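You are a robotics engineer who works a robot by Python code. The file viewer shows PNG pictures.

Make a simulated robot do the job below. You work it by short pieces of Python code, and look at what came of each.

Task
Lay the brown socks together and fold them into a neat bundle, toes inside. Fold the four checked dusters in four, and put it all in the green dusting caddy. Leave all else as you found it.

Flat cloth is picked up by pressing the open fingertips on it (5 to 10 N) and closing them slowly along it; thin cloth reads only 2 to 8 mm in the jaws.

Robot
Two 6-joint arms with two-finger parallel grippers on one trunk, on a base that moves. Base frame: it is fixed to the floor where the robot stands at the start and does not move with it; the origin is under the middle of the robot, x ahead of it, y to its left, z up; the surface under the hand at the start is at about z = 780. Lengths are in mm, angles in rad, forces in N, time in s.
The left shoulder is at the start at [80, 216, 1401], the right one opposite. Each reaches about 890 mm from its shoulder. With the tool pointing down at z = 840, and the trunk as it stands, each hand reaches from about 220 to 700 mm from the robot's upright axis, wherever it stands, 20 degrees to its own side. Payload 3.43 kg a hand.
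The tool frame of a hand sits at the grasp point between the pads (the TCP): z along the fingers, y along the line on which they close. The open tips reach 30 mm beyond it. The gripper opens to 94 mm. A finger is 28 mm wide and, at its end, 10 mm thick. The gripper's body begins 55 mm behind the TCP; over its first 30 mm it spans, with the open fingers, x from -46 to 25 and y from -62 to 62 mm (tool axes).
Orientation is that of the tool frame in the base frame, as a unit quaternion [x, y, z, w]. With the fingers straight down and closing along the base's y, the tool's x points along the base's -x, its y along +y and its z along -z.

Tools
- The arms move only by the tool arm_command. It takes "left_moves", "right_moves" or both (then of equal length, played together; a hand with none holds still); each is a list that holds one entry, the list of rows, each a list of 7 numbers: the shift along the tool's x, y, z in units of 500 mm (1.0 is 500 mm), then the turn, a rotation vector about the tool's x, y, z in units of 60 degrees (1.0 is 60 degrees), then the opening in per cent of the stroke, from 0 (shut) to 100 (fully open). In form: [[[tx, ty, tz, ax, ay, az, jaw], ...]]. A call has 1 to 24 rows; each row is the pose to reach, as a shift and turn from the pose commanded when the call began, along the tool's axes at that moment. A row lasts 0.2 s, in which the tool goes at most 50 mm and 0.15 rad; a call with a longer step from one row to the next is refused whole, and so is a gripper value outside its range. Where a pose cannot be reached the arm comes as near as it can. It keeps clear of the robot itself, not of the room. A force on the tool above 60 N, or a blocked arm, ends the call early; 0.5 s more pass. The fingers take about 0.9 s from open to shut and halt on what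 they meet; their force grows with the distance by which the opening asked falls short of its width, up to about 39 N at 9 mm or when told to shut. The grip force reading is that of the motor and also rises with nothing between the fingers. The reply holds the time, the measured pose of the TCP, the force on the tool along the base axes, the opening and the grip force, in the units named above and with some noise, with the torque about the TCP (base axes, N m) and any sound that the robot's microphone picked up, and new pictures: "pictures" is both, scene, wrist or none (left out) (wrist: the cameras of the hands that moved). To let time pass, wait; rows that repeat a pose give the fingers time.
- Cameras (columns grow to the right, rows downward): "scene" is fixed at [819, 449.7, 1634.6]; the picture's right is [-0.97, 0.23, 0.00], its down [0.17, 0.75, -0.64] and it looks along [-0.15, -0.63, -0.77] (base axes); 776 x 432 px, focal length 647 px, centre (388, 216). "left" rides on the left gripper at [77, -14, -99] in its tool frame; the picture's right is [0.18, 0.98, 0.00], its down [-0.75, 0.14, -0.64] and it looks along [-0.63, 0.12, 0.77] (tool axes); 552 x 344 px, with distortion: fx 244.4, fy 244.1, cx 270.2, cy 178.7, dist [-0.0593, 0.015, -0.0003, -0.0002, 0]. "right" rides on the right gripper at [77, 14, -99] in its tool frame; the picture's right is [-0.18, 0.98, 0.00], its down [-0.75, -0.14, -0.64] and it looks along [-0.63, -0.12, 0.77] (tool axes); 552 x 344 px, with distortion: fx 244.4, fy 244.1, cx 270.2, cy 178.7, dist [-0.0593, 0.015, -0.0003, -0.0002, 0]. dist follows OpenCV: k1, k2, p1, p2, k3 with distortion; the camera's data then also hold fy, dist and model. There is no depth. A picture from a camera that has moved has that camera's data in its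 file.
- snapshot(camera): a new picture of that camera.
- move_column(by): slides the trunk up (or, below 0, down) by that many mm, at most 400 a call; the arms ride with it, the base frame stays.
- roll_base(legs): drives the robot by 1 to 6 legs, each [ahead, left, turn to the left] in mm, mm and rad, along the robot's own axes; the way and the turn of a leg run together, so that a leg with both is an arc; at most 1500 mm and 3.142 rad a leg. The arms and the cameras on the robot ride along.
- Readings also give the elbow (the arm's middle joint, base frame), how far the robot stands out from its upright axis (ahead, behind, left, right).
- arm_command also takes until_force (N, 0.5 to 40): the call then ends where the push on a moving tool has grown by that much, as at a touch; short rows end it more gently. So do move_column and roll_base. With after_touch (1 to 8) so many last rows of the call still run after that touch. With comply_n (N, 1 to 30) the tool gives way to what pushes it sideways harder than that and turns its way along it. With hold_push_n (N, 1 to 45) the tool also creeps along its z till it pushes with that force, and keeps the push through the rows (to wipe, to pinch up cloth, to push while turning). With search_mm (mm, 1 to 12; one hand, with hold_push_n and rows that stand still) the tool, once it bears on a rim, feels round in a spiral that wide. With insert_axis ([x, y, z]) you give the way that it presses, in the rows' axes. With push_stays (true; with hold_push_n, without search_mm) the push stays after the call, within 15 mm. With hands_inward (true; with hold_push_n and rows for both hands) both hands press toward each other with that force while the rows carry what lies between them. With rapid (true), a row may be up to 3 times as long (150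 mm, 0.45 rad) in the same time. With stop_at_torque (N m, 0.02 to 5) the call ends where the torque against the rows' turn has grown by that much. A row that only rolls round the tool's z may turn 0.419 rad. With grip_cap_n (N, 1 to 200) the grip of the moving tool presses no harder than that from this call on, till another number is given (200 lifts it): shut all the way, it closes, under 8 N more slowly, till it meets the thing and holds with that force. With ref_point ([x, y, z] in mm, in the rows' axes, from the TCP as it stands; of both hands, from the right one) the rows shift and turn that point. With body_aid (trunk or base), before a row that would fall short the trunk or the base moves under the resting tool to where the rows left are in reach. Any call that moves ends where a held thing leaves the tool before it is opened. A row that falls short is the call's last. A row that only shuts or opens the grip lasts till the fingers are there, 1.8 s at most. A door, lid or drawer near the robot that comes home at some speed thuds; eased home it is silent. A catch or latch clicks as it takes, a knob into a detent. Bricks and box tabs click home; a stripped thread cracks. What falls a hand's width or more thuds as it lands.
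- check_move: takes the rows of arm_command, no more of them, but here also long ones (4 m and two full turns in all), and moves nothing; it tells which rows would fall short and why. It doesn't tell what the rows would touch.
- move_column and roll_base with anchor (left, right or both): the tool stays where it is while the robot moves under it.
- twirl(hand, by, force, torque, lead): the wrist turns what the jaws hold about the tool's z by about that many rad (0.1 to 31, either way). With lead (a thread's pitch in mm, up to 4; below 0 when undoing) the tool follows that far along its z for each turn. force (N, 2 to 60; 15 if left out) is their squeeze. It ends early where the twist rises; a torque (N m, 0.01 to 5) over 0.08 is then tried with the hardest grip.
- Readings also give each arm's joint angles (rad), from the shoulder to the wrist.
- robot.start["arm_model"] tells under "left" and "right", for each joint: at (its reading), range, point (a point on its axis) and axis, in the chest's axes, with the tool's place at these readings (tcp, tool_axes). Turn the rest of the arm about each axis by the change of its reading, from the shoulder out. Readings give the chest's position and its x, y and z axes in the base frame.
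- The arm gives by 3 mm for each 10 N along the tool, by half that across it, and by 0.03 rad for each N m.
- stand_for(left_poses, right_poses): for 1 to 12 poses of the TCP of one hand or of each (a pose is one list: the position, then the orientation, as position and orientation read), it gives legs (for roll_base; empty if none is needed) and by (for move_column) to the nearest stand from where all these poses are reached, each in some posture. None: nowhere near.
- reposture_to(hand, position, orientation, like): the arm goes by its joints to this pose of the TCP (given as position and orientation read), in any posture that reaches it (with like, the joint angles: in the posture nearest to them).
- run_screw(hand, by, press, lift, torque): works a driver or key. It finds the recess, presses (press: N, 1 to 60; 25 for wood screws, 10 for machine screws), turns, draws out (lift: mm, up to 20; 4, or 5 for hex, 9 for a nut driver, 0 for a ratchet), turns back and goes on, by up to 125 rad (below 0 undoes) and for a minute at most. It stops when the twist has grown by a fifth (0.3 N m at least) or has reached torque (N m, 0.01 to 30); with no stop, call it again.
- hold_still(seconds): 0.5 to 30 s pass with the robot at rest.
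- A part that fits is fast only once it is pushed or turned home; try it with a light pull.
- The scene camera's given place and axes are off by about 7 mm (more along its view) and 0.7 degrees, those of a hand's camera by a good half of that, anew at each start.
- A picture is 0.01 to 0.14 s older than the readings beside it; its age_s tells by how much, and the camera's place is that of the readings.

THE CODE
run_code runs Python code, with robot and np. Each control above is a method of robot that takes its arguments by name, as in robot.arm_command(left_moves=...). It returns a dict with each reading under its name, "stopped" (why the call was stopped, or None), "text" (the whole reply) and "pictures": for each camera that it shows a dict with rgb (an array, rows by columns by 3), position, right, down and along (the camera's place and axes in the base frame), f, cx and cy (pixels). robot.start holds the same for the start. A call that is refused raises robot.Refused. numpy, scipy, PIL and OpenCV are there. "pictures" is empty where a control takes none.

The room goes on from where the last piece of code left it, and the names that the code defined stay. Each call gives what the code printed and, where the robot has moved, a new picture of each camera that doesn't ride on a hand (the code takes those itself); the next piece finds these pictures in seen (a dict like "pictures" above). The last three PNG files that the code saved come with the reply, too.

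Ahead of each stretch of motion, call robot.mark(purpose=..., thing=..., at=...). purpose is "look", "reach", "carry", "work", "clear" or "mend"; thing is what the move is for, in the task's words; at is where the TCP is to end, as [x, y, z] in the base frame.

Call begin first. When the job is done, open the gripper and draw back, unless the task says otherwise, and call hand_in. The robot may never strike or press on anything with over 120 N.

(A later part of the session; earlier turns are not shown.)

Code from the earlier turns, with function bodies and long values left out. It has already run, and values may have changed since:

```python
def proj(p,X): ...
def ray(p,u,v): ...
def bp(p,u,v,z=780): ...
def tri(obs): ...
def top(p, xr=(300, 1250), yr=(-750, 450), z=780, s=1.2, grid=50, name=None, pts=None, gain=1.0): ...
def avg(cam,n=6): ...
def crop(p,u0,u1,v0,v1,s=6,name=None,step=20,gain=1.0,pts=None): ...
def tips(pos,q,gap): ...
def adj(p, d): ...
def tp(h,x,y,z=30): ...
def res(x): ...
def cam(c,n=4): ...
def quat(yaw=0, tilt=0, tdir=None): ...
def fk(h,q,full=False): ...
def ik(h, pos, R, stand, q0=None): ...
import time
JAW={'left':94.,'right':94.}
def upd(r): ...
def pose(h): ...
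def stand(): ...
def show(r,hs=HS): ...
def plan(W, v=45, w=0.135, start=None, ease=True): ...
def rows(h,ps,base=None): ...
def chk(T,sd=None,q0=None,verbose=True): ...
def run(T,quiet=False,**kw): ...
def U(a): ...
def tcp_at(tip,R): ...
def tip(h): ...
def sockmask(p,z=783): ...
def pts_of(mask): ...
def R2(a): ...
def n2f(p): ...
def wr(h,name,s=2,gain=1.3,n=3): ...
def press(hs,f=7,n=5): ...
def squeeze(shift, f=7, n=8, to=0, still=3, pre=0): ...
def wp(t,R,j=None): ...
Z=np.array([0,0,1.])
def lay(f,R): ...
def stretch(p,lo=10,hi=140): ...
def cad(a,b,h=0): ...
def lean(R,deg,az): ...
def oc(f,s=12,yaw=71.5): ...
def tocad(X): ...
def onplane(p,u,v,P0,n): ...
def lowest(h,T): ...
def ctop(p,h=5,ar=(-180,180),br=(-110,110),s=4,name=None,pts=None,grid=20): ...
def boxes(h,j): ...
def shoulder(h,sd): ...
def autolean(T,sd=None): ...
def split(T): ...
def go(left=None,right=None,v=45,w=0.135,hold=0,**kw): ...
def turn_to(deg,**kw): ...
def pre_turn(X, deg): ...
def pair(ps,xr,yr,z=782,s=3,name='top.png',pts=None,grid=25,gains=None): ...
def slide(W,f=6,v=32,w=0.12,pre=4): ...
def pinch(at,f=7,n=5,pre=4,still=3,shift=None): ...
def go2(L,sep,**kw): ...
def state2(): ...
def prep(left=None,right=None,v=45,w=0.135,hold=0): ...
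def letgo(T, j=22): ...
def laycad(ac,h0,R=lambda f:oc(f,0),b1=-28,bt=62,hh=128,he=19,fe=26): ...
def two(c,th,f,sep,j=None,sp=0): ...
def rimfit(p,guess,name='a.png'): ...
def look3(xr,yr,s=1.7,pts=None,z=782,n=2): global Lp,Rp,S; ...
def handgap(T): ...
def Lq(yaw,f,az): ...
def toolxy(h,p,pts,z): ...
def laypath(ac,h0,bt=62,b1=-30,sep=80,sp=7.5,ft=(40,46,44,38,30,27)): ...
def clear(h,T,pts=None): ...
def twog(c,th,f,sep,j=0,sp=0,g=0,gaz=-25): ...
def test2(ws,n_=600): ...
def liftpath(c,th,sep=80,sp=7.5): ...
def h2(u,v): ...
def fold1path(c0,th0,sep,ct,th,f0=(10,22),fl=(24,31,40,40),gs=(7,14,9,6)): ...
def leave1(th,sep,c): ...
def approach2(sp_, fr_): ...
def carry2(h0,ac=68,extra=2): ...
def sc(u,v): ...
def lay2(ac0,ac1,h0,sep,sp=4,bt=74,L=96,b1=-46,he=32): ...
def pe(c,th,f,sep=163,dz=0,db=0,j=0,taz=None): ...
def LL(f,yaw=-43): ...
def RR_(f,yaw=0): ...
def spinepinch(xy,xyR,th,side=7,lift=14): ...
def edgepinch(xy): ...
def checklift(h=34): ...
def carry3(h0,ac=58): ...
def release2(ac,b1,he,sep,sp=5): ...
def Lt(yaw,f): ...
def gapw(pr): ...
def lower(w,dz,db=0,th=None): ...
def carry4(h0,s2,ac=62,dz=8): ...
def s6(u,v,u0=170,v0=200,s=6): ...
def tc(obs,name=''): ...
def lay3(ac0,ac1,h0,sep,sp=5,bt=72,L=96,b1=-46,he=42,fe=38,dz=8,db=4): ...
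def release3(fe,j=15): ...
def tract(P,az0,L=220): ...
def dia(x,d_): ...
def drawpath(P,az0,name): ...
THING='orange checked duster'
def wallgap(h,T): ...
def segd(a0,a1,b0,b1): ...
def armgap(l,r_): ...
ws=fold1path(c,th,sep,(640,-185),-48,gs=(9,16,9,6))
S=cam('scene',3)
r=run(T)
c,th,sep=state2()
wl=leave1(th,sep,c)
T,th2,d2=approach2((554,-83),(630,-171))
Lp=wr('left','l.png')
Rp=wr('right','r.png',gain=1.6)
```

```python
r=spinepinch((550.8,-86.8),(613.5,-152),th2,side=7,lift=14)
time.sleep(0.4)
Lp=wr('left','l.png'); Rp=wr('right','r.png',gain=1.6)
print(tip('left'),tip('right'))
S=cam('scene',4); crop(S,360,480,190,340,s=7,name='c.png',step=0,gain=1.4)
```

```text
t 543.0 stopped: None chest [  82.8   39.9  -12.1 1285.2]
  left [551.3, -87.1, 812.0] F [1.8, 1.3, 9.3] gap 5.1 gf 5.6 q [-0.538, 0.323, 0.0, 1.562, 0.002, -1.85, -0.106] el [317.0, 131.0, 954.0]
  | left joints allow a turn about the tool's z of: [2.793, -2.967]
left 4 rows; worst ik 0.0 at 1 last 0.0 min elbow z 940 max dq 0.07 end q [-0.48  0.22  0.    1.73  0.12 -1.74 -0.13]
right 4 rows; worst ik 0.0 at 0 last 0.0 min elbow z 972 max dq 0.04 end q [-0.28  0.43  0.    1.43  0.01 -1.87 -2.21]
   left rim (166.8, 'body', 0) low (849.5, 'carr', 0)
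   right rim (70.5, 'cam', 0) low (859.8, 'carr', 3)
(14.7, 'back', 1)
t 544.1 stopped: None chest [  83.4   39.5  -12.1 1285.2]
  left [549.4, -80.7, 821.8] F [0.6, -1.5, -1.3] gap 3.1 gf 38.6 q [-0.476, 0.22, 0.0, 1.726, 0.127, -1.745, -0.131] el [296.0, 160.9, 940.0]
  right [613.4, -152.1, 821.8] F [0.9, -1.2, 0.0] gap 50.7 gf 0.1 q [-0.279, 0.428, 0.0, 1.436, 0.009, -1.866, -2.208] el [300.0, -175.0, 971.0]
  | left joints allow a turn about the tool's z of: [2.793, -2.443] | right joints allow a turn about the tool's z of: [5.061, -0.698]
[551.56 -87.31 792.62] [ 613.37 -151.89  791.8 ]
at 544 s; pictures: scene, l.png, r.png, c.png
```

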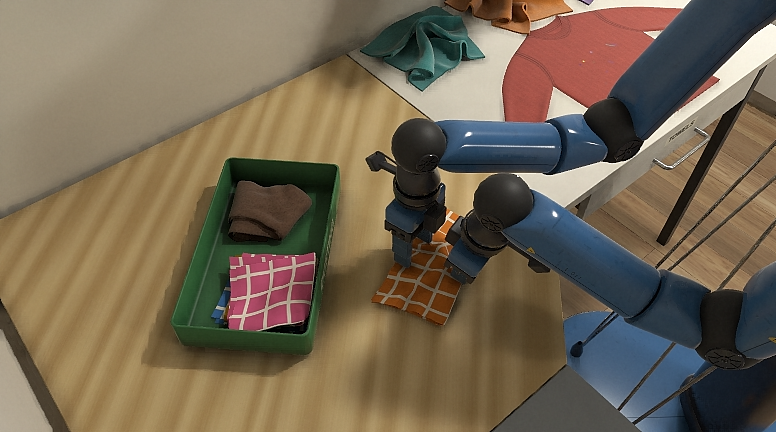

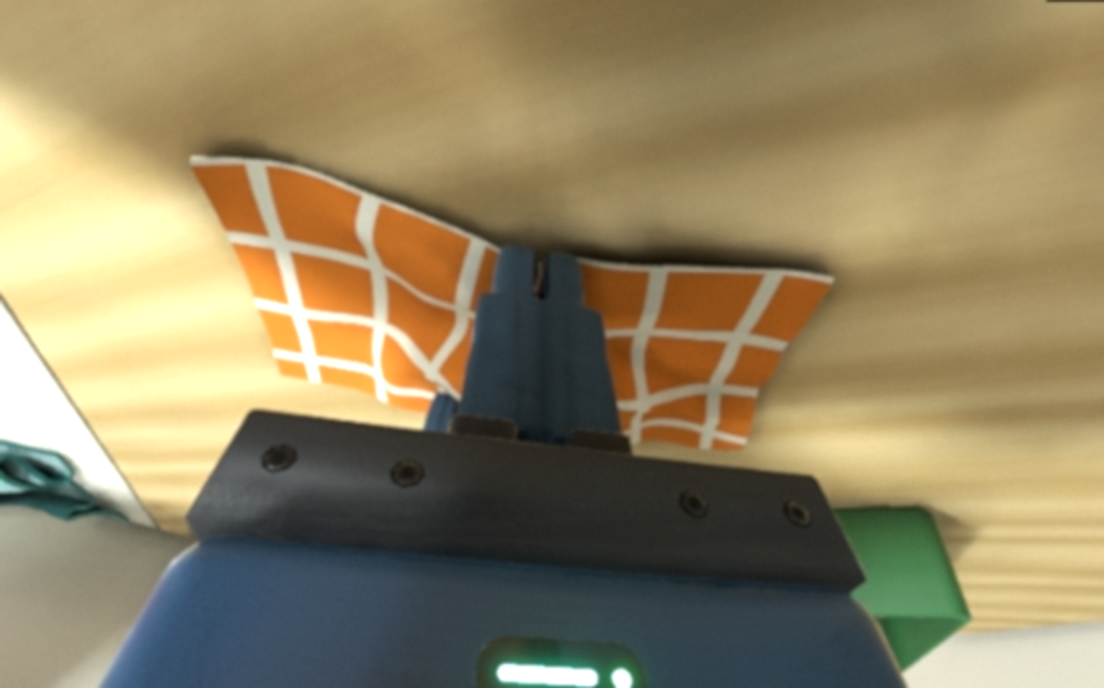

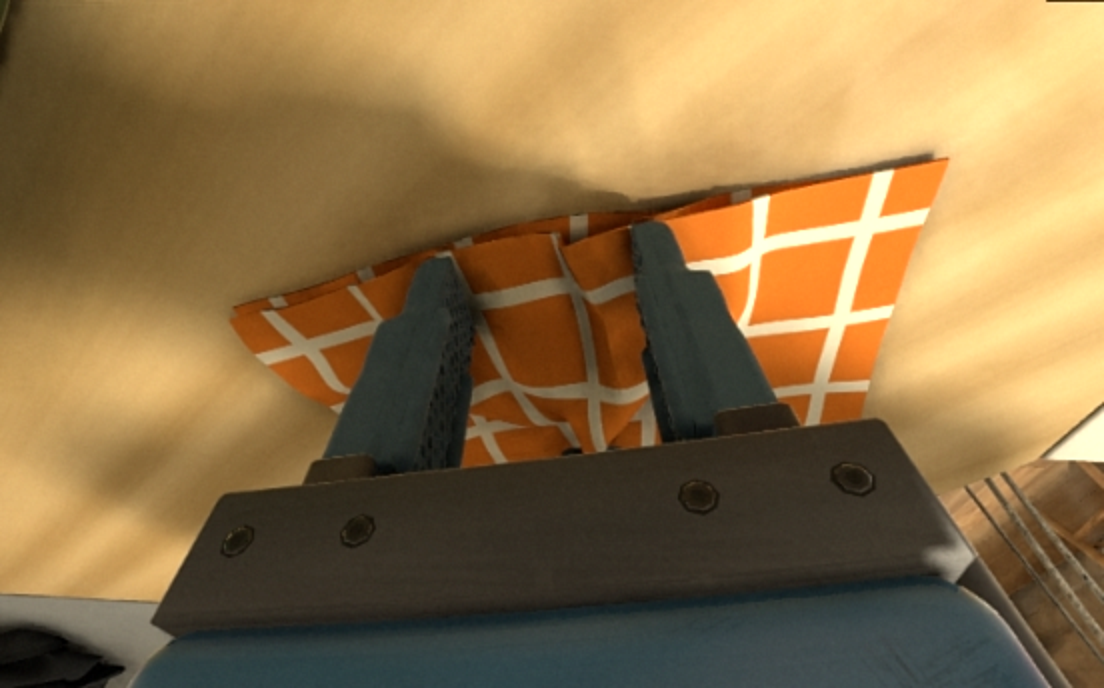

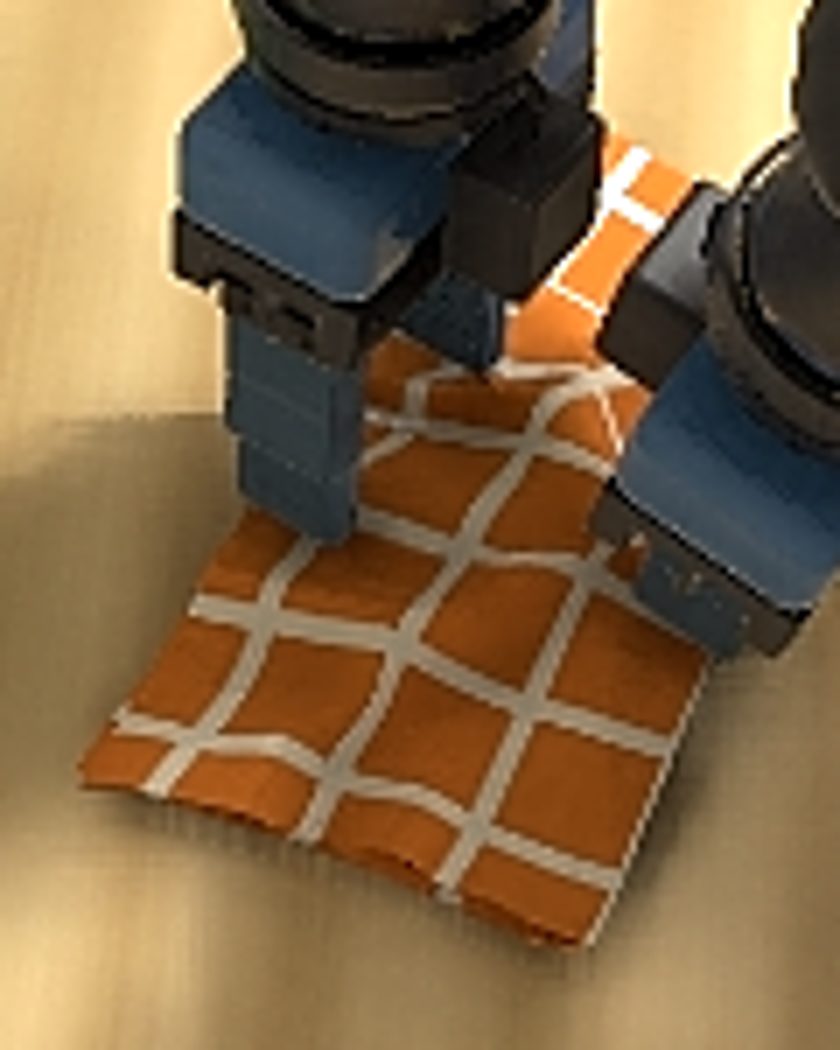

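```python
for z in (784,790): print(z,[x[1] for x in toolxy('left',Lp,[(192,159),(257,163),(372,198),(478,242),(657,270),(775,273),(832,279)],z)])
for z in (783,788): print(z,[x[1] for x in toolxy('right',Rp,[(233,307),(277,300),(365,272),(463,243),(578,218),(741,195),(947,158)],z)],'\n top',[x[1] for x in toolxy('right',Rp,[(231,320),(265,311),(353,288),(449,256),(556,236),(762,198),(884,172)],z)])
crop(Lp,200,340,95,185,s=8,name='c2.png',step=0,gain=1.6)
crop(Rp,200,400,85,235,s=6,name='c3.png',step=0,gain=2.0)
```

```text
784 [array([  17.2, -108.6,   45.2]), array([ 20.4, -87.3,  42.5]), array([ 16.3, -52.6,  40.2]), array([  8.1, -19.2,  38.9]), array([12.2, 38. , 32.6]), array([20.9, 72.6, 27.5]), array([23.5, 89.8, 25.3])]
790 [array([  20.4, -103.8,   37.9]), array([ 23.5, -83.6,  35.3]), array([ 19.6, -50.7,  33.1]), array([ 11.7, -18.8,  31.9]), array([15.6, 35.5, 25.9]), array([24. , 68.4, 21.1]), array([26.4, 84.8, 19. ])]
783 [array([   5.6, -107.8,   39.2]), array([  5.3, -91.3,  39.1]), array([  9.5, -57.7,  39. ]), array([ 13.3, -24.4,  38.8]), array([14.8, 10.8, 38.7]), array([13.4, 57.5, 38.5]), array([ 14.7, 113.9,  38.3])] 
 top [array([   0.9, -111.7,   39.2]), array([  2. , -97.7,  39.2]), array([  4.7, -64. ,  39. ]), array([  9.8, -29.8,  38.9]), array([10.3,  3.5, 38.7]), array([11.5, 63.5, 38.5]), array([13.5, 97.1, 38.4])]
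788 [array([   8.2, -103.4,   34.1]), array([  7.9, -87.4,  34.1]), array([ 12. , -55.2,  33.9]), array([ 15.6, -23.1,  33.8]), array([17. , 10.8, 33.7]), array([15.8, 55.7, 33.5]), array([ 16.9, 110.1,  33.3])] 
 top [array([   3.7, -107.1,   34.2]), array([  4.7, -93.7,  34.1]), array([  7.3, -61.2,  34. ]), array([ 12.3, -28.3,  33.8]), array([12.7,  3.8, 33.7]), array([13.9, 61.6, 33.5]), array([15.8, 93.9, 33.3])]
at 544 s; pictures: c2.png, c3.png
```

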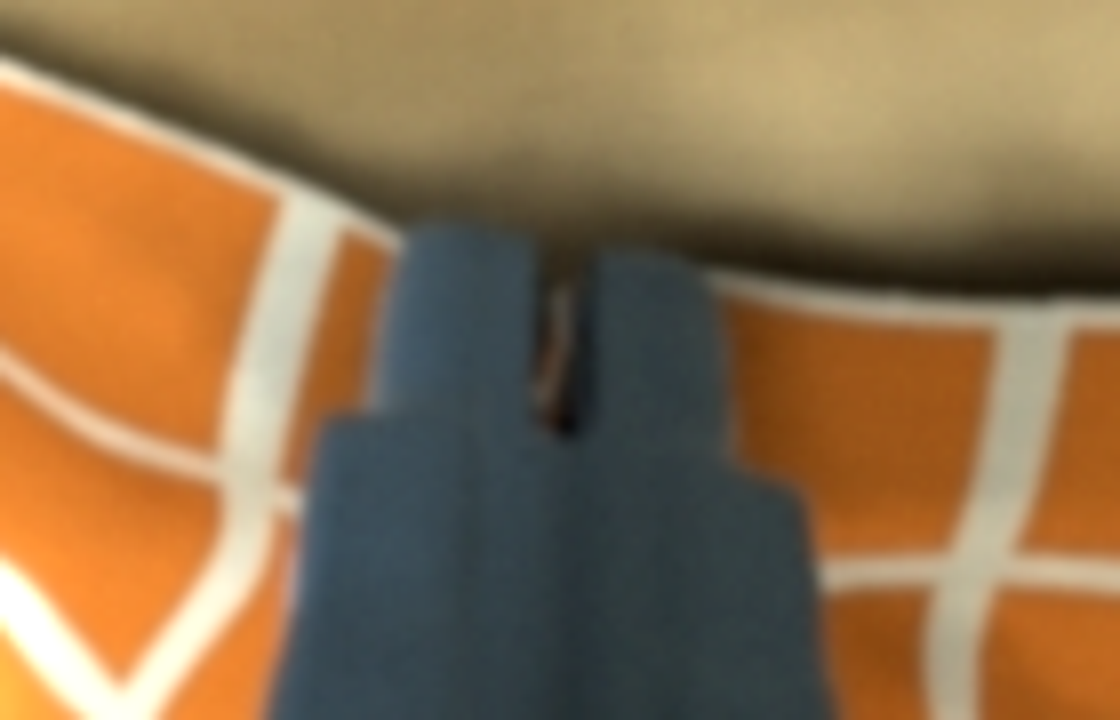

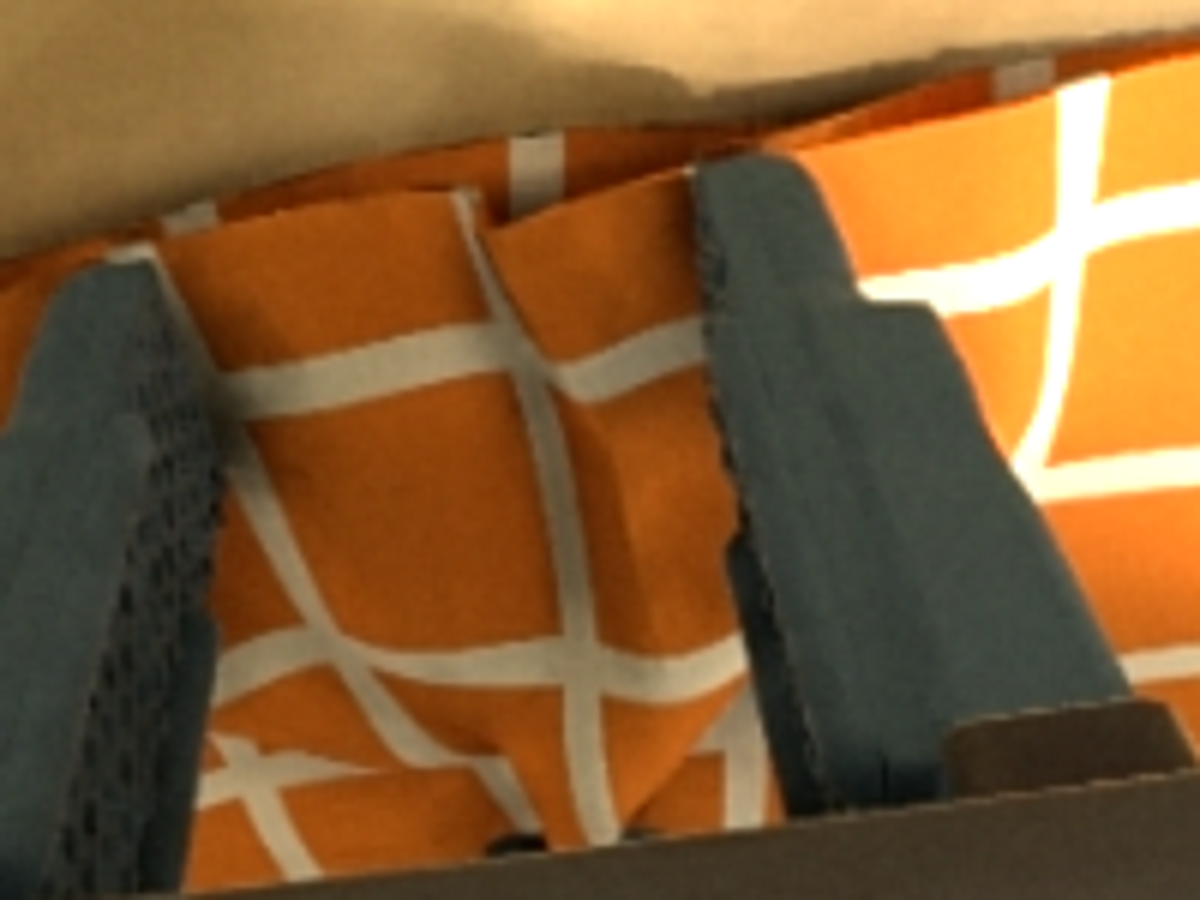

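```python
tl=tip('left'); Ry=pose('right')[1].apply([0,1,0])
RL=lean(quat(th2-90),1.5,th2-90); RR=lean(quat(th2+90),3,th2+90)
tr=np.array([626,-166,806.])+4*Ry
T=prep(left=[wp(tl,lean(lean(quat(th2-90),7,th2-90),5,-95),0),wp([tl[0],tl[1],787.5],RL,0)],right=[wp(tip('right')+[2,-2,11],lean(quat(th2+90),1.5,th2+90),52),wp(tr,RR,52)],v=14)
p,R,j=T['left'][-1]; T['left']+=[(p,R,46)]*2; T['right']+=[T['right'][-1]]*2
g=handgap(T); print(g); assert g[0]>3
robot.mark(purpose='mend',thing=THING,at=list(map(float,p)))
r=run(T); time.sleep(0.4)
Lp=wr('left','l.png'); Rp=wr('right','r.png',gain=1.6)
print(tip('left'),tip('right'))
```

```text
left 4 rows; worst ik 0.0 at 3 last 0.0 min elbow z 941 max dq 0.08 end q [-0.54  0.33  0.    1.57  0.   -1.87 -0.11]
right 4 rows; worst ik 0.0 at 3 last 0.0 min elbow z 973 max dq 0.02 end q [-0.23  0.48  0.    1.39  0.04 -1.91 -2.25]
   left rim (165.8, 'body', 3) low (852.7, 'carr', 0)
   right rim (71.7, 'cam', 3) low (865.5, 'carr', 0)
(17.3, 'back', 0)
t 546.0 stopped: None chest [  83.6   39.4  -12.1 1285.2]
  left [550.7, -86.9, 816.8] F [0.5, 1.0, -0.1] gap 45.9 gf 0.0 q [-0.538, 0.33, 0.0, 1.571, 0.007, -1.873, -0.112] el [318.0, 130.0, 954.0]
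  right [624.4, -169.7, 836.0] F [-0.7, 0.2, -1.3] gap 50.7 gf 0.1 q [-0.232, 0.483, 0.0, 1.391, 0.037, -1.909, -2.251] el [318.0, -184.0, 982.0]
  | left joints allow a turn about the tool's z of: [2.793, -2.967] | right joints allow a turn about the tool's z of: [2.443, -0.698]
[551.12 -87.56 786.81] [ 623.34 -168.69  806.04]
at 546 s; pictures: scene, l.png, r.png
```

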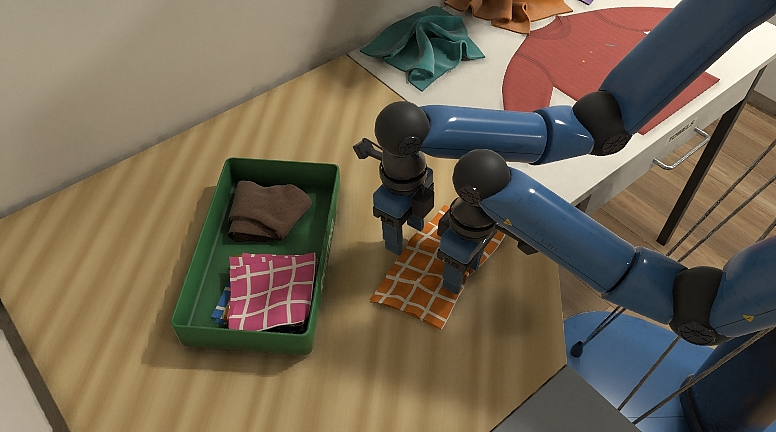

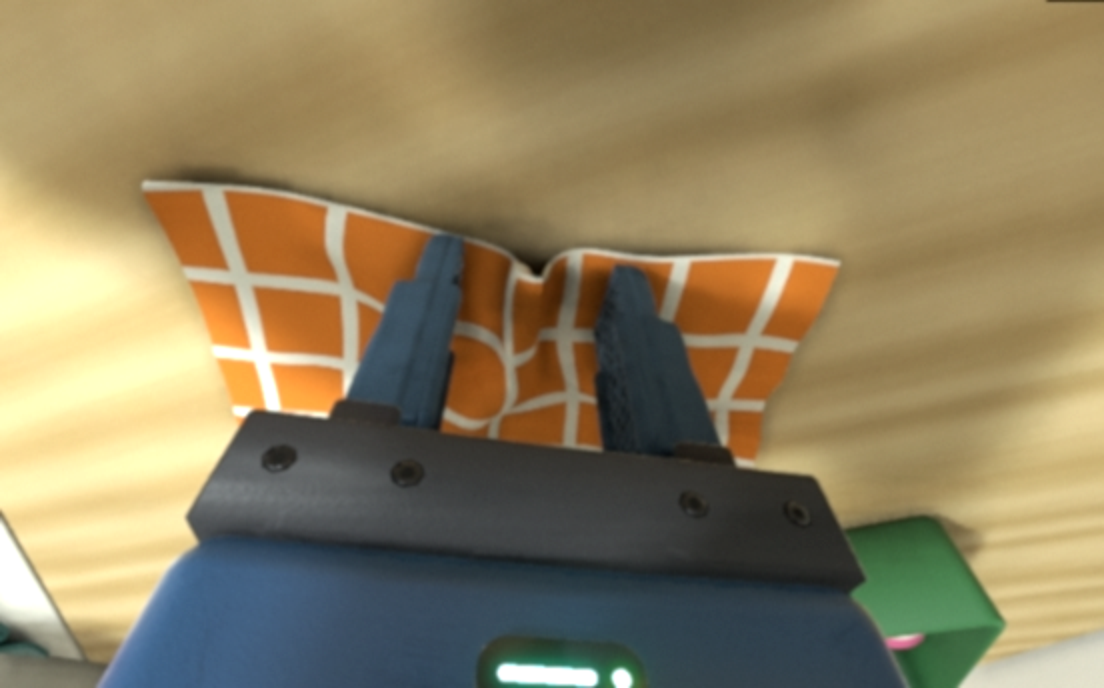

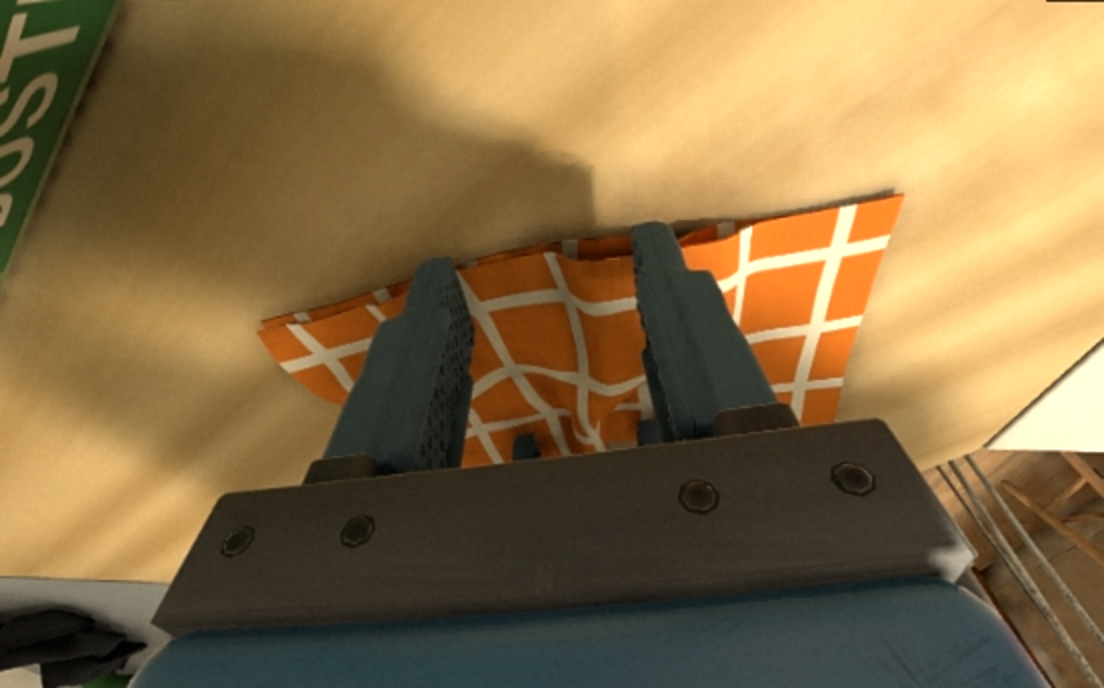

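```python
for z in (784,788): print(z,[x[1][:2] for x in toolxy('left',Lp,[(143,185),(213,188),(337,207),(517,266),(576,253),(683,258),(785,258),(839,263)],z)])
print([x[1][:2] for x in toolxy('left',Lp,[(517,266),(537,277)],796)])
for z in (783,): print(z,[x[1][:2] for x in toolxy('right',Rp,[(260,322),(300,315),(380,292),(570,243),(725,226),(904,194)],z)],'\n top',[x[1][:2] for x in toolxy('right',Rp,[(257,332),(291,325),(371,306),(455,271),(549,254),(745,229),(848,206)],z)])
crop(Lp,190,350,100,225,s=7,name='c2.png',step=0,gain=1.6)
crop(Rp,250,400,95,165,s=8,name='c3.png',step=0,gain=2.0)
```

```text
784 [array([  12.3, -116.9]), array([ 14.9, -96.2]), array([ 15.2, -60.6]), array([ 5.2, -5.7]), array([13.3, 11.5]), array([18.1, 44.6]), array([24.5, 76.1]), array([26.4, 94.1])]
788 [array([  14.4, -113.7]), array([ 16.9, -93.7]), array([ 17.2, -59.2]), array([ 7.5, -5.9]), array([15.3, 10.8]), array([20. , 42.9]), array([26.2, 73.5]), array([28. , 90.9])]
[array([12.2, -6.3]), array([ 9.6, -0. ])]
783 [array([  -9.5, -113.6]), array([ -9.6, -96.7]), array([ -5.9, -63. ]), array([0.1, 6.9]), array([-3.3, 58. ]), array([ -2.1, 115.2])] 
 top [array([ -13.7, -117.6]), array([ -13.3, -102.6]), array([-11.1, -68.7]), array([ -2.9, -33.9]), array([-2.7, -0.7]), array([-5.6, 64.7]), array([-3.2, 97.7])]
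at 546 s; pictures: c2.png, c3.png
```

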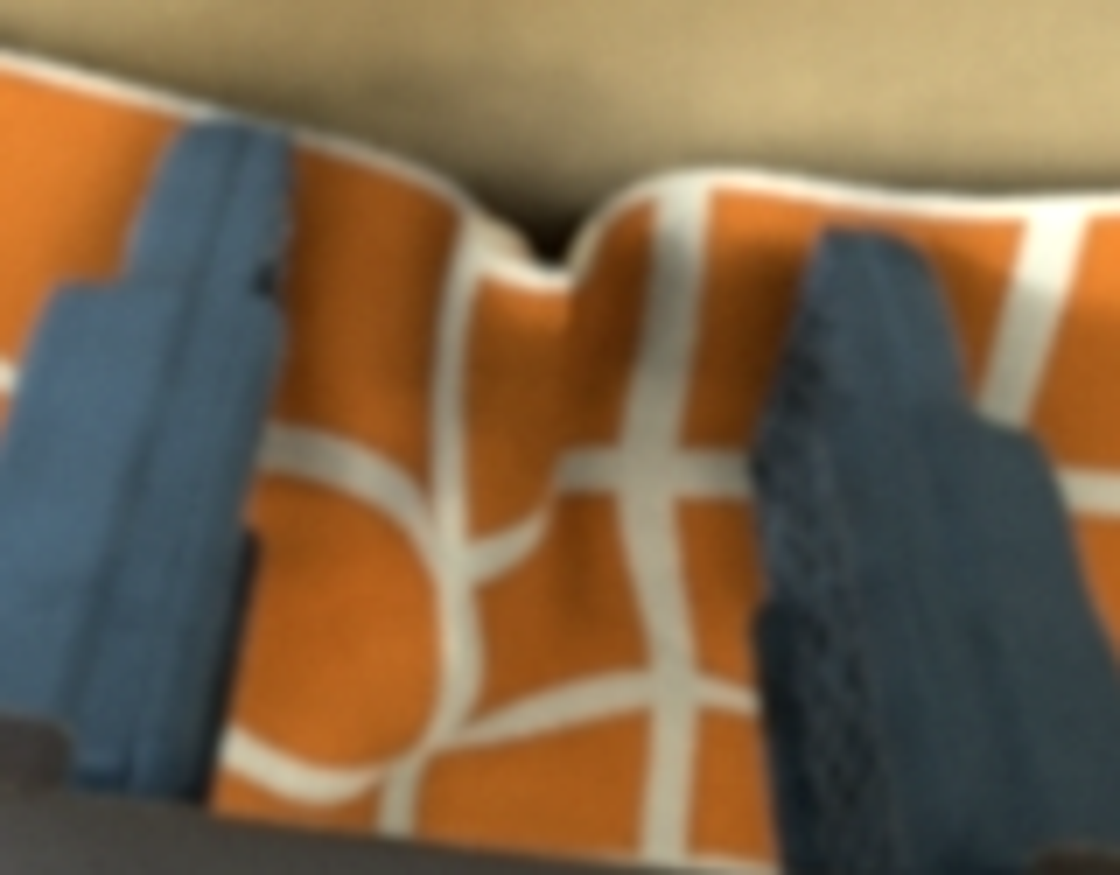

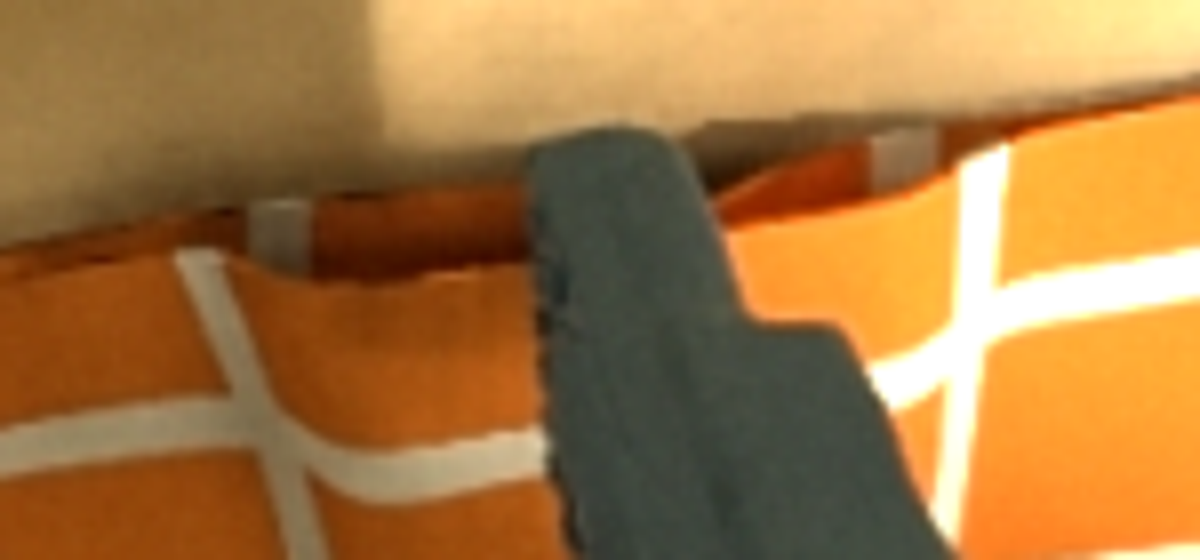

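```python
p,R=pose('left'); X=p+R.apply([0,-7.7,0]); X[2]=p[2]+6
robot.mark(purpose='mend',thing=THING,at=[float(X[0]),float(X[1]),812])
run({'left':[(p+5*Z+R.apply([0,-1,0]),R,46),(X+1*Z,R,42),(X,R,41)]},quiet=True)
print(pose('left')[0]-X)
X[2]=815
ps=[(X+3*Z,R,41)]+[(X,R,41)]*4+[(X,R,j) for j in np.linspace(41,14,5)[1:]]+[(X,R,0)]*4
r=upd(robot.arm_command(left_moves=[rows('left',ps)],hold_push_n=9)); JAW['left']=0; show(r,['left'])
time.sleep(0.5)
Lp=wr('left','l.png'); Rp=wr('right','r.png',gain=1.6)
S=cam('scene',4); crop(S,360,480,190,340,s=7,name='c.png',step=0,gain=1.4)
```

```text
[ 0.35 -0.29  0.2 ]
t 555.5 stopped: None chest [  82.9   39.5  -12.1 1285.2]
  left [545.7, -92.2, 811.9] F [0.2, -0.6, 8.9] gap 5.1 gf 5.0 q [-0.553, 0.323, 0.0, 1.564, 0.003, -1.852, -0.098] el [315.0, 130.0, 953.0]
  | left joints allow a turn about the tool's z of: [2.793, -2.967]
at 556 s; pictures: scene, l.png, r.png, c.png
```

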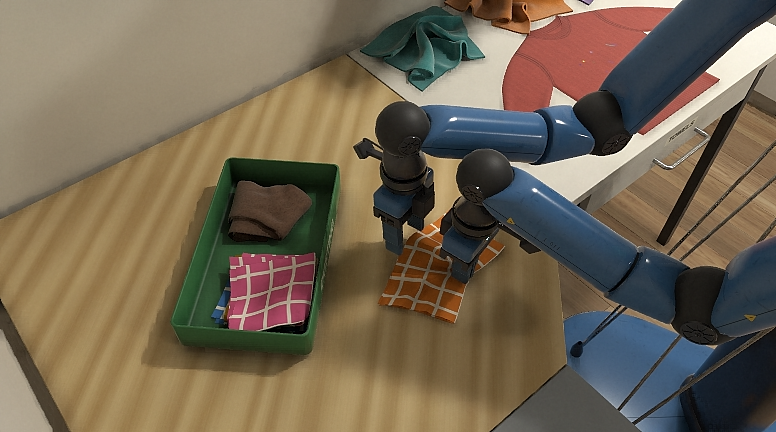

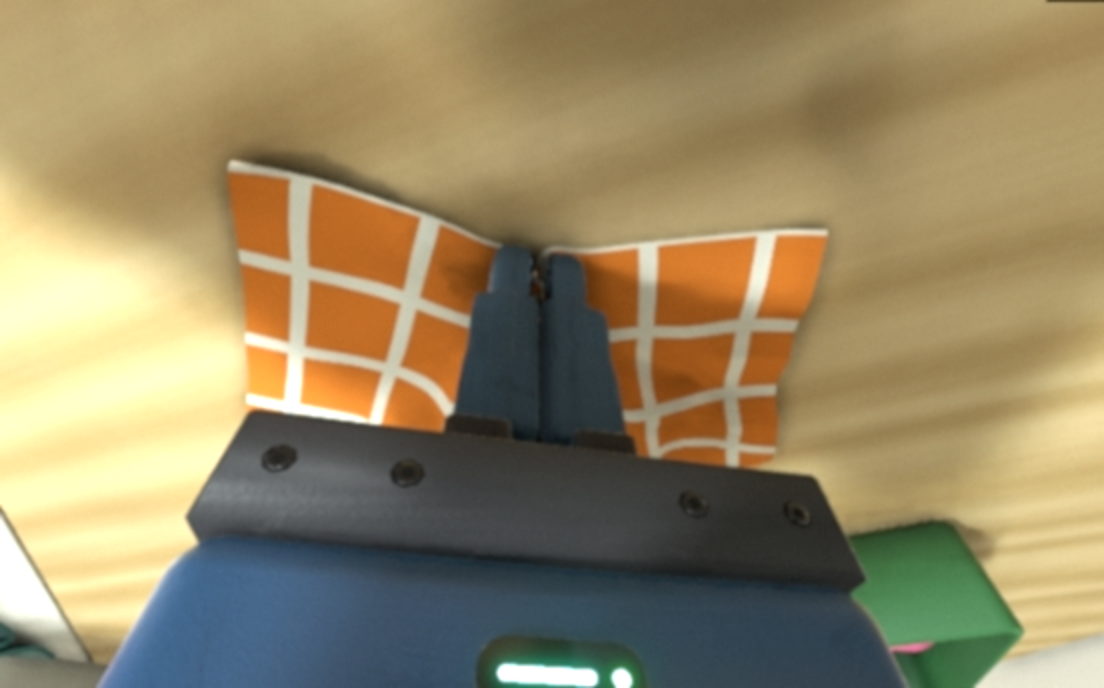

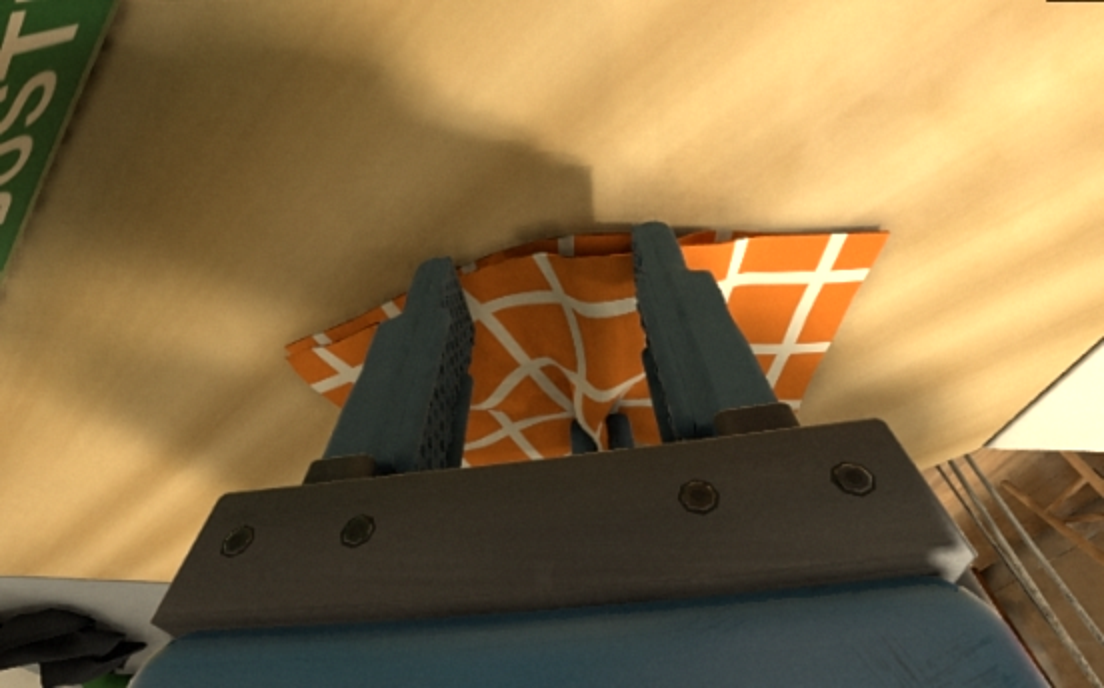

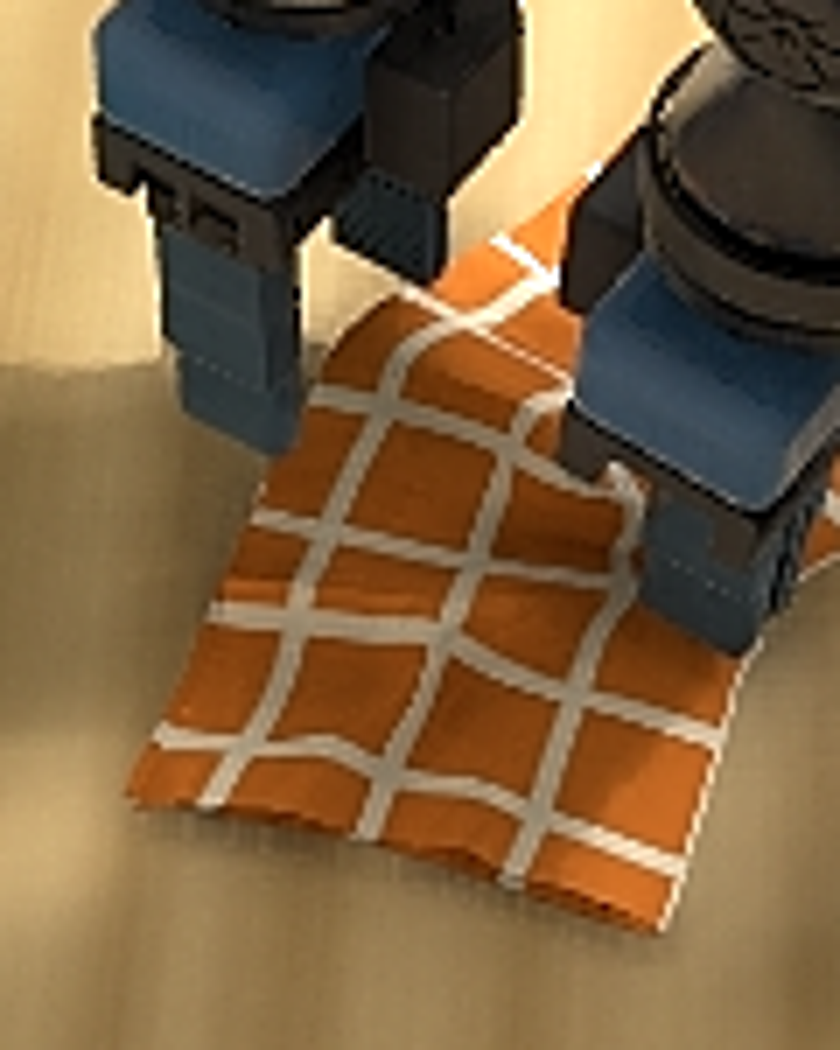

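```python
tl=tip('left'); p,R=pose('right')
RL2=lean(lean(quat(th2-90),19,th2-90),4,-95)
Xr=tip('right')+R.apply([-10,1,0]); Xr[2]=806
T=prep(left=[wp(tl+12*Z,lean(lean(quat(th2-90),10,th2-90),2,-95),0),wp(tl+24*Z,RL2,0)],right=[wp(tip('right'),lean(quat(th2+90),2.5,th2+90),54),wp(Xr,lean(quat(th2+90),0.5,th2+90),56)],v=14,w=0.1)
g=handgap(T); print(g); assert g[0]>3
robot.mark(purpose='work',thing=THING,at=list(map(float,T['left'][-1][0])))
r=run(T); time.sleep(0.5)
Lp=wr('left','l.png'); Rp=wr('right','r.png',gain=1.6)
S=cam('scene',4); crop(S,360,480,190,340,s=7,name='c.png',step=0,gain=1.4)
```

```text
left 5 rows; worst ik 0.0 at 1 last 0.0 min elbow z 930 max dq 0.08 end q [-0.5   0.12  0.    1.86  0.1  -1.61 -0.11]
right 5 rows; worst ik 0.0 at 3 last 0.0 min elbow z 974 max dq 0.03 end q [-0.26  0.44  0.    1.45  0.01 -1.9  -2.23]
   left rim (172.7, 'body', 0) low (851.5, 'carr', 0)
   right rim (72.5, 'cam', 0) low (873.0, 'carr', 0)
(28.4, 'back', 0)
t 557.1 stopped: None chest [  83.9   39.2  -12.1 1285.2]
  left [539.9, -83.1, 829.4] F [0.2, -1.9, -1.0] gap 3.4 gf 38.5 q [-0.504, 0.119, 0.0, 1.855, 0.101, -1.607, -0.11] el [267.0, 181.0, 930.0]
  right [616.7, -162.0, 835.3] F [-1.2, -0.3, 0.0] gap 56.8 gf 0.1 q [-0.257, 0.445, 0.0, 1.452, 0.014, -1.904, -2.229] el [306.0, -179.0, 974.0]
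  | left joints allow a turn about the tool's z of: [2.793, -2.967] | right joints allow a turn about the tool's z of: [5.236, -0.698]
at 557 s; pictures: scene, l.png, r.png, c.png
```

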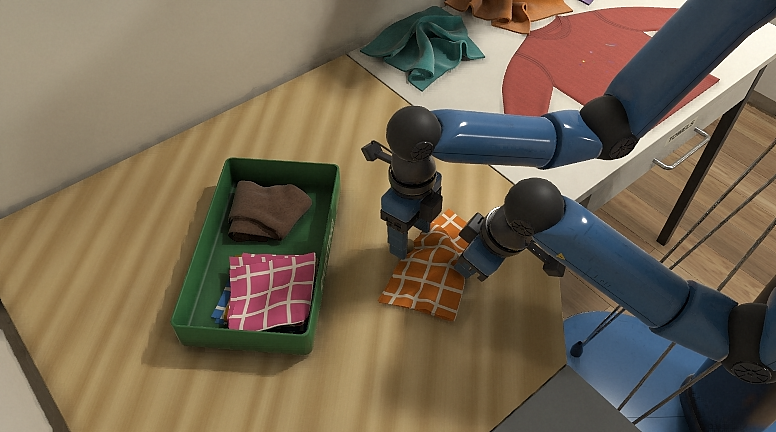

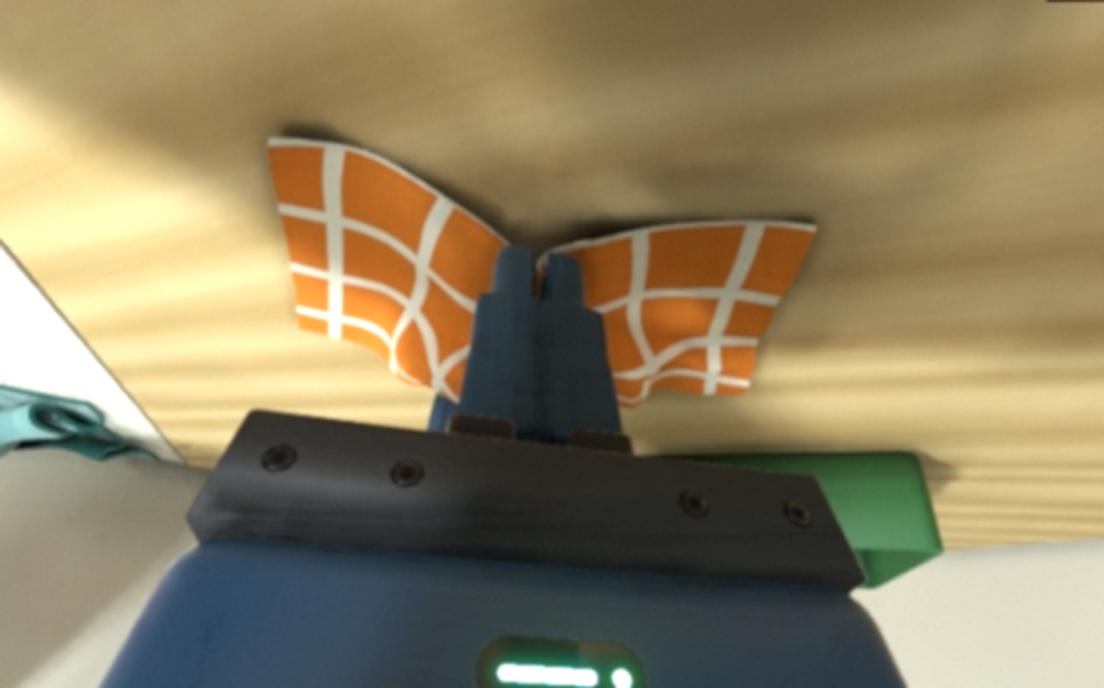

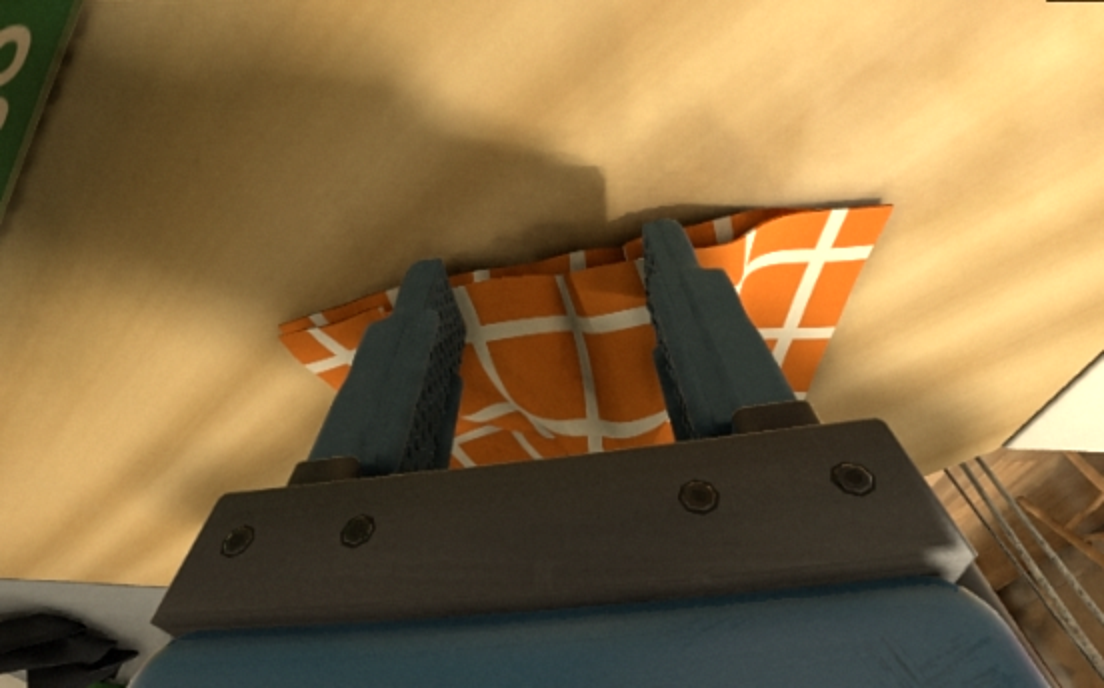

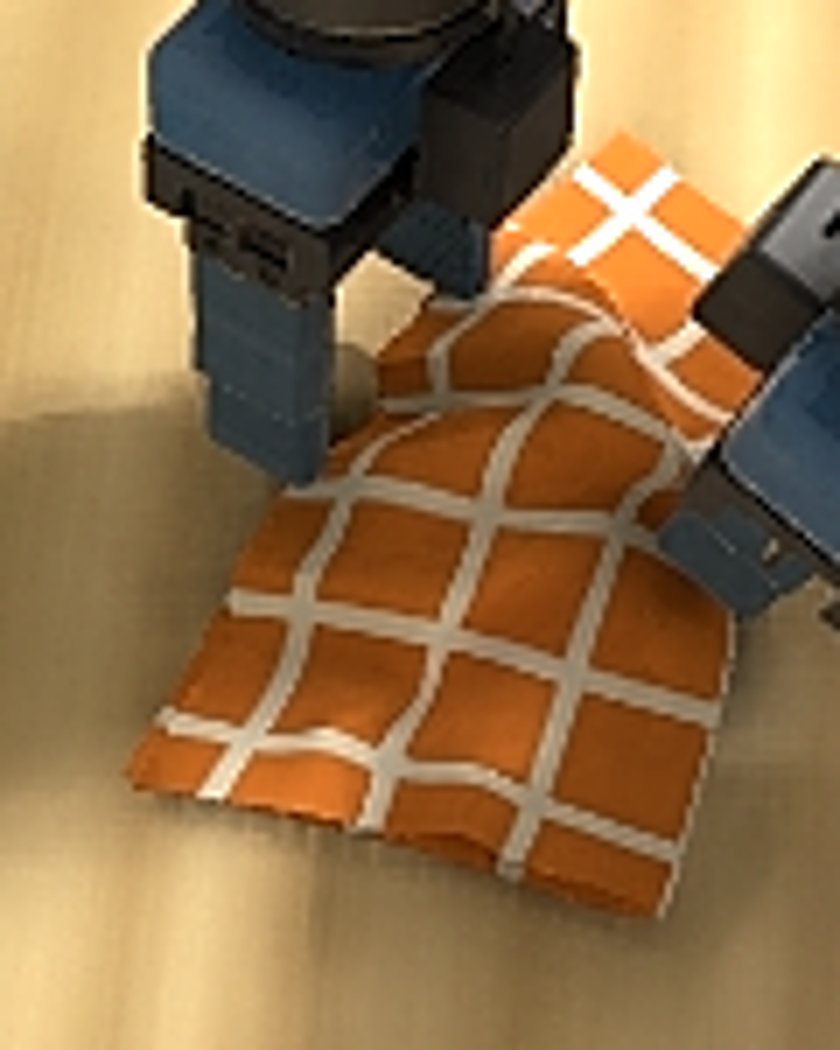

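```python
def s7(u,v): return (360+u/7-.5,190+v/7-.5)
P_,R_=pose('right')
def tt(name,a,b):
    X,e=tri([(Rp,*h2(*a)),(S,*s7(*b))]); print(name,R_.inv().apply(X-P_)[:2].round(0),'z',X[2].round(0),np.round(e[0],1))
tt('corner L',(279,337),(127,778)); tt('l1 end',(312,331),(160,718)); tt('l2 end',(384,310),(232,600)); tt('l3 end',(459,289),(385,405)); tt('l4 end',(560,276),(432,303))
tt('l3 end alt',(459,289),(288,490))
tt('l3 x C',(474,332),(440,402)); tt('l4 x C',(576,324),(490,293)); tt('l4 x B',(594,429),(605,320)); tt('l7 end',(841,210),(575,170)); tt('corner R',(892,205),(622,132)); tt('l7 x C',(820,255),(630,212))
print(tip('left'),R_.inv().apply(tip('left')-P_))
crop(Rp,180,420,90,240,s=5,name='c3.png',step=0,gain=1.9)
```

```text
corner L [ -18. -110.] z 782.0 0.0
l1 end [-16. -95.] z 785.0 0.4
l2 end [-11. -61.] z 788.0 0.6
l3 end [ -7. -18.] z 807.0 13.7
l4 end [-4. 12.] z 810.0 10.9
l3 end alt [ -5. -31.] z 792.0 0.6
l3 x C [-20. -16.] z 813.0 14.3
l4 x C [-17.  15.] z 818.0 11.8
l4 x B [-49.  15.] z 831.0 10.8
l7 end [-3. 95.] z 784.0 0.6
corner R [ -5. 113.] z 782.0 1.0
l7 x C [-21.  93.] z 782.0 1.0
[545.94 -92.36 801.51] [-98.36   8.52  35.36]
at 557 s; pictures: c3.png
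```

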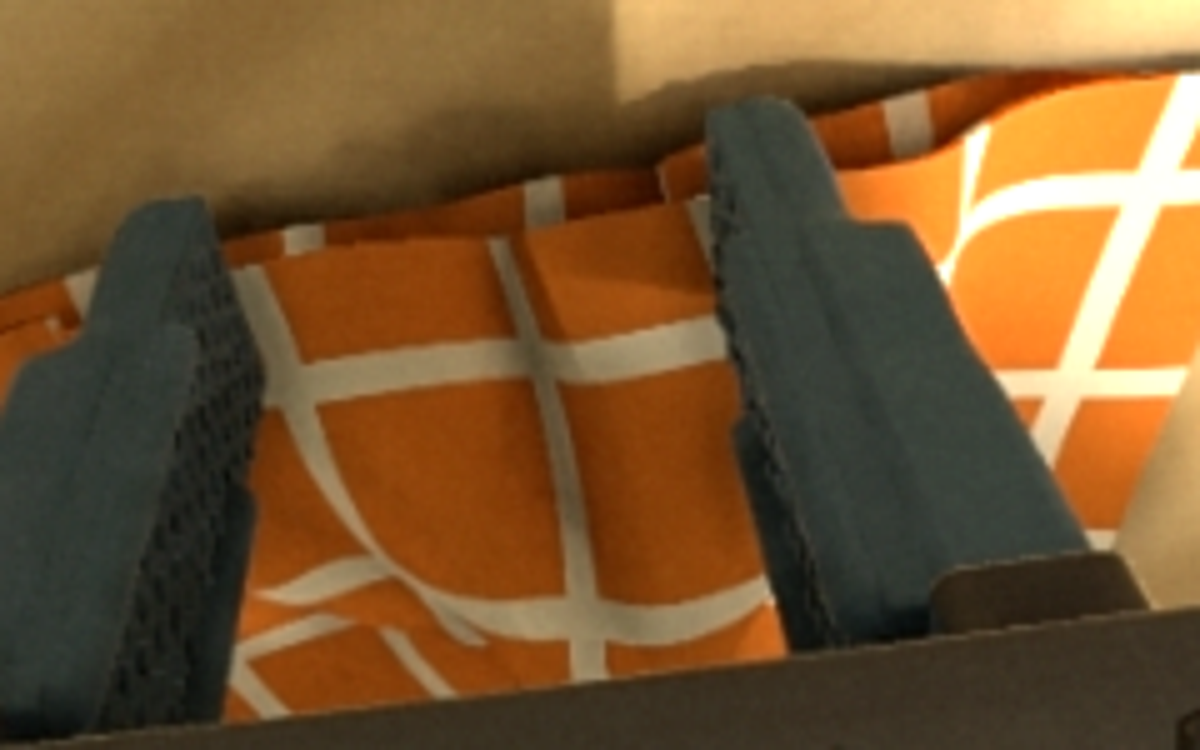

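```python
tt('l3 end',(459,289),(288,490)); tt('l4 end',(560,276),(385,405)); tt('l5 end',(639,261),(432,303)); tt('l6 end',(752,232),(505,228))
tt('l3 x C',(474,332),(352,485)); tt('l4 x C',(576,324),(440,402)); tt('l4 x B',(594,429),(553,392)); tt('l6xC',(748,268),(543,248))
for z in (783,790): print(z,[x[1][:2] for x in toolxy('right',Rp,[(318,314),(394,290),(481,272),(577,252),(625,248),(722,218)],z)])
```

```text
l3 end [ -5. -31.] z 792.0 0.6
l4 end [-8.  3.] z 790.0 1.2
l5 end [-3. 29.] z 797.0 1.7
l6 end [-2. 64.] z 791.0 0.6
l3 x C [-19. -28.] z 800.0 1.9
l4 x C [-22.   6.] z 799.0 0.8
l4 x B [-50.   7.] z 822.0 1.3
l6xC [-14.  63.] z 793.0 0.4
783 [array([-10.7, -89.4]), array([ -6.1, -57.4]), array([ -4.9, -24.9]), array([-3.3,  8.8]), array([-4.8, 24.8]), array([ 0.5, 56.6])]
790 [array([ -6.6, -84.6]), array([ -2.3, -54.1]), array([ -1.1, -23.2]), array([0.4, 8.9]), array([-1. , 24.2]), array([ 4. , 54.4])]
at 557 s; pictures: none, as the robot has not moved
```

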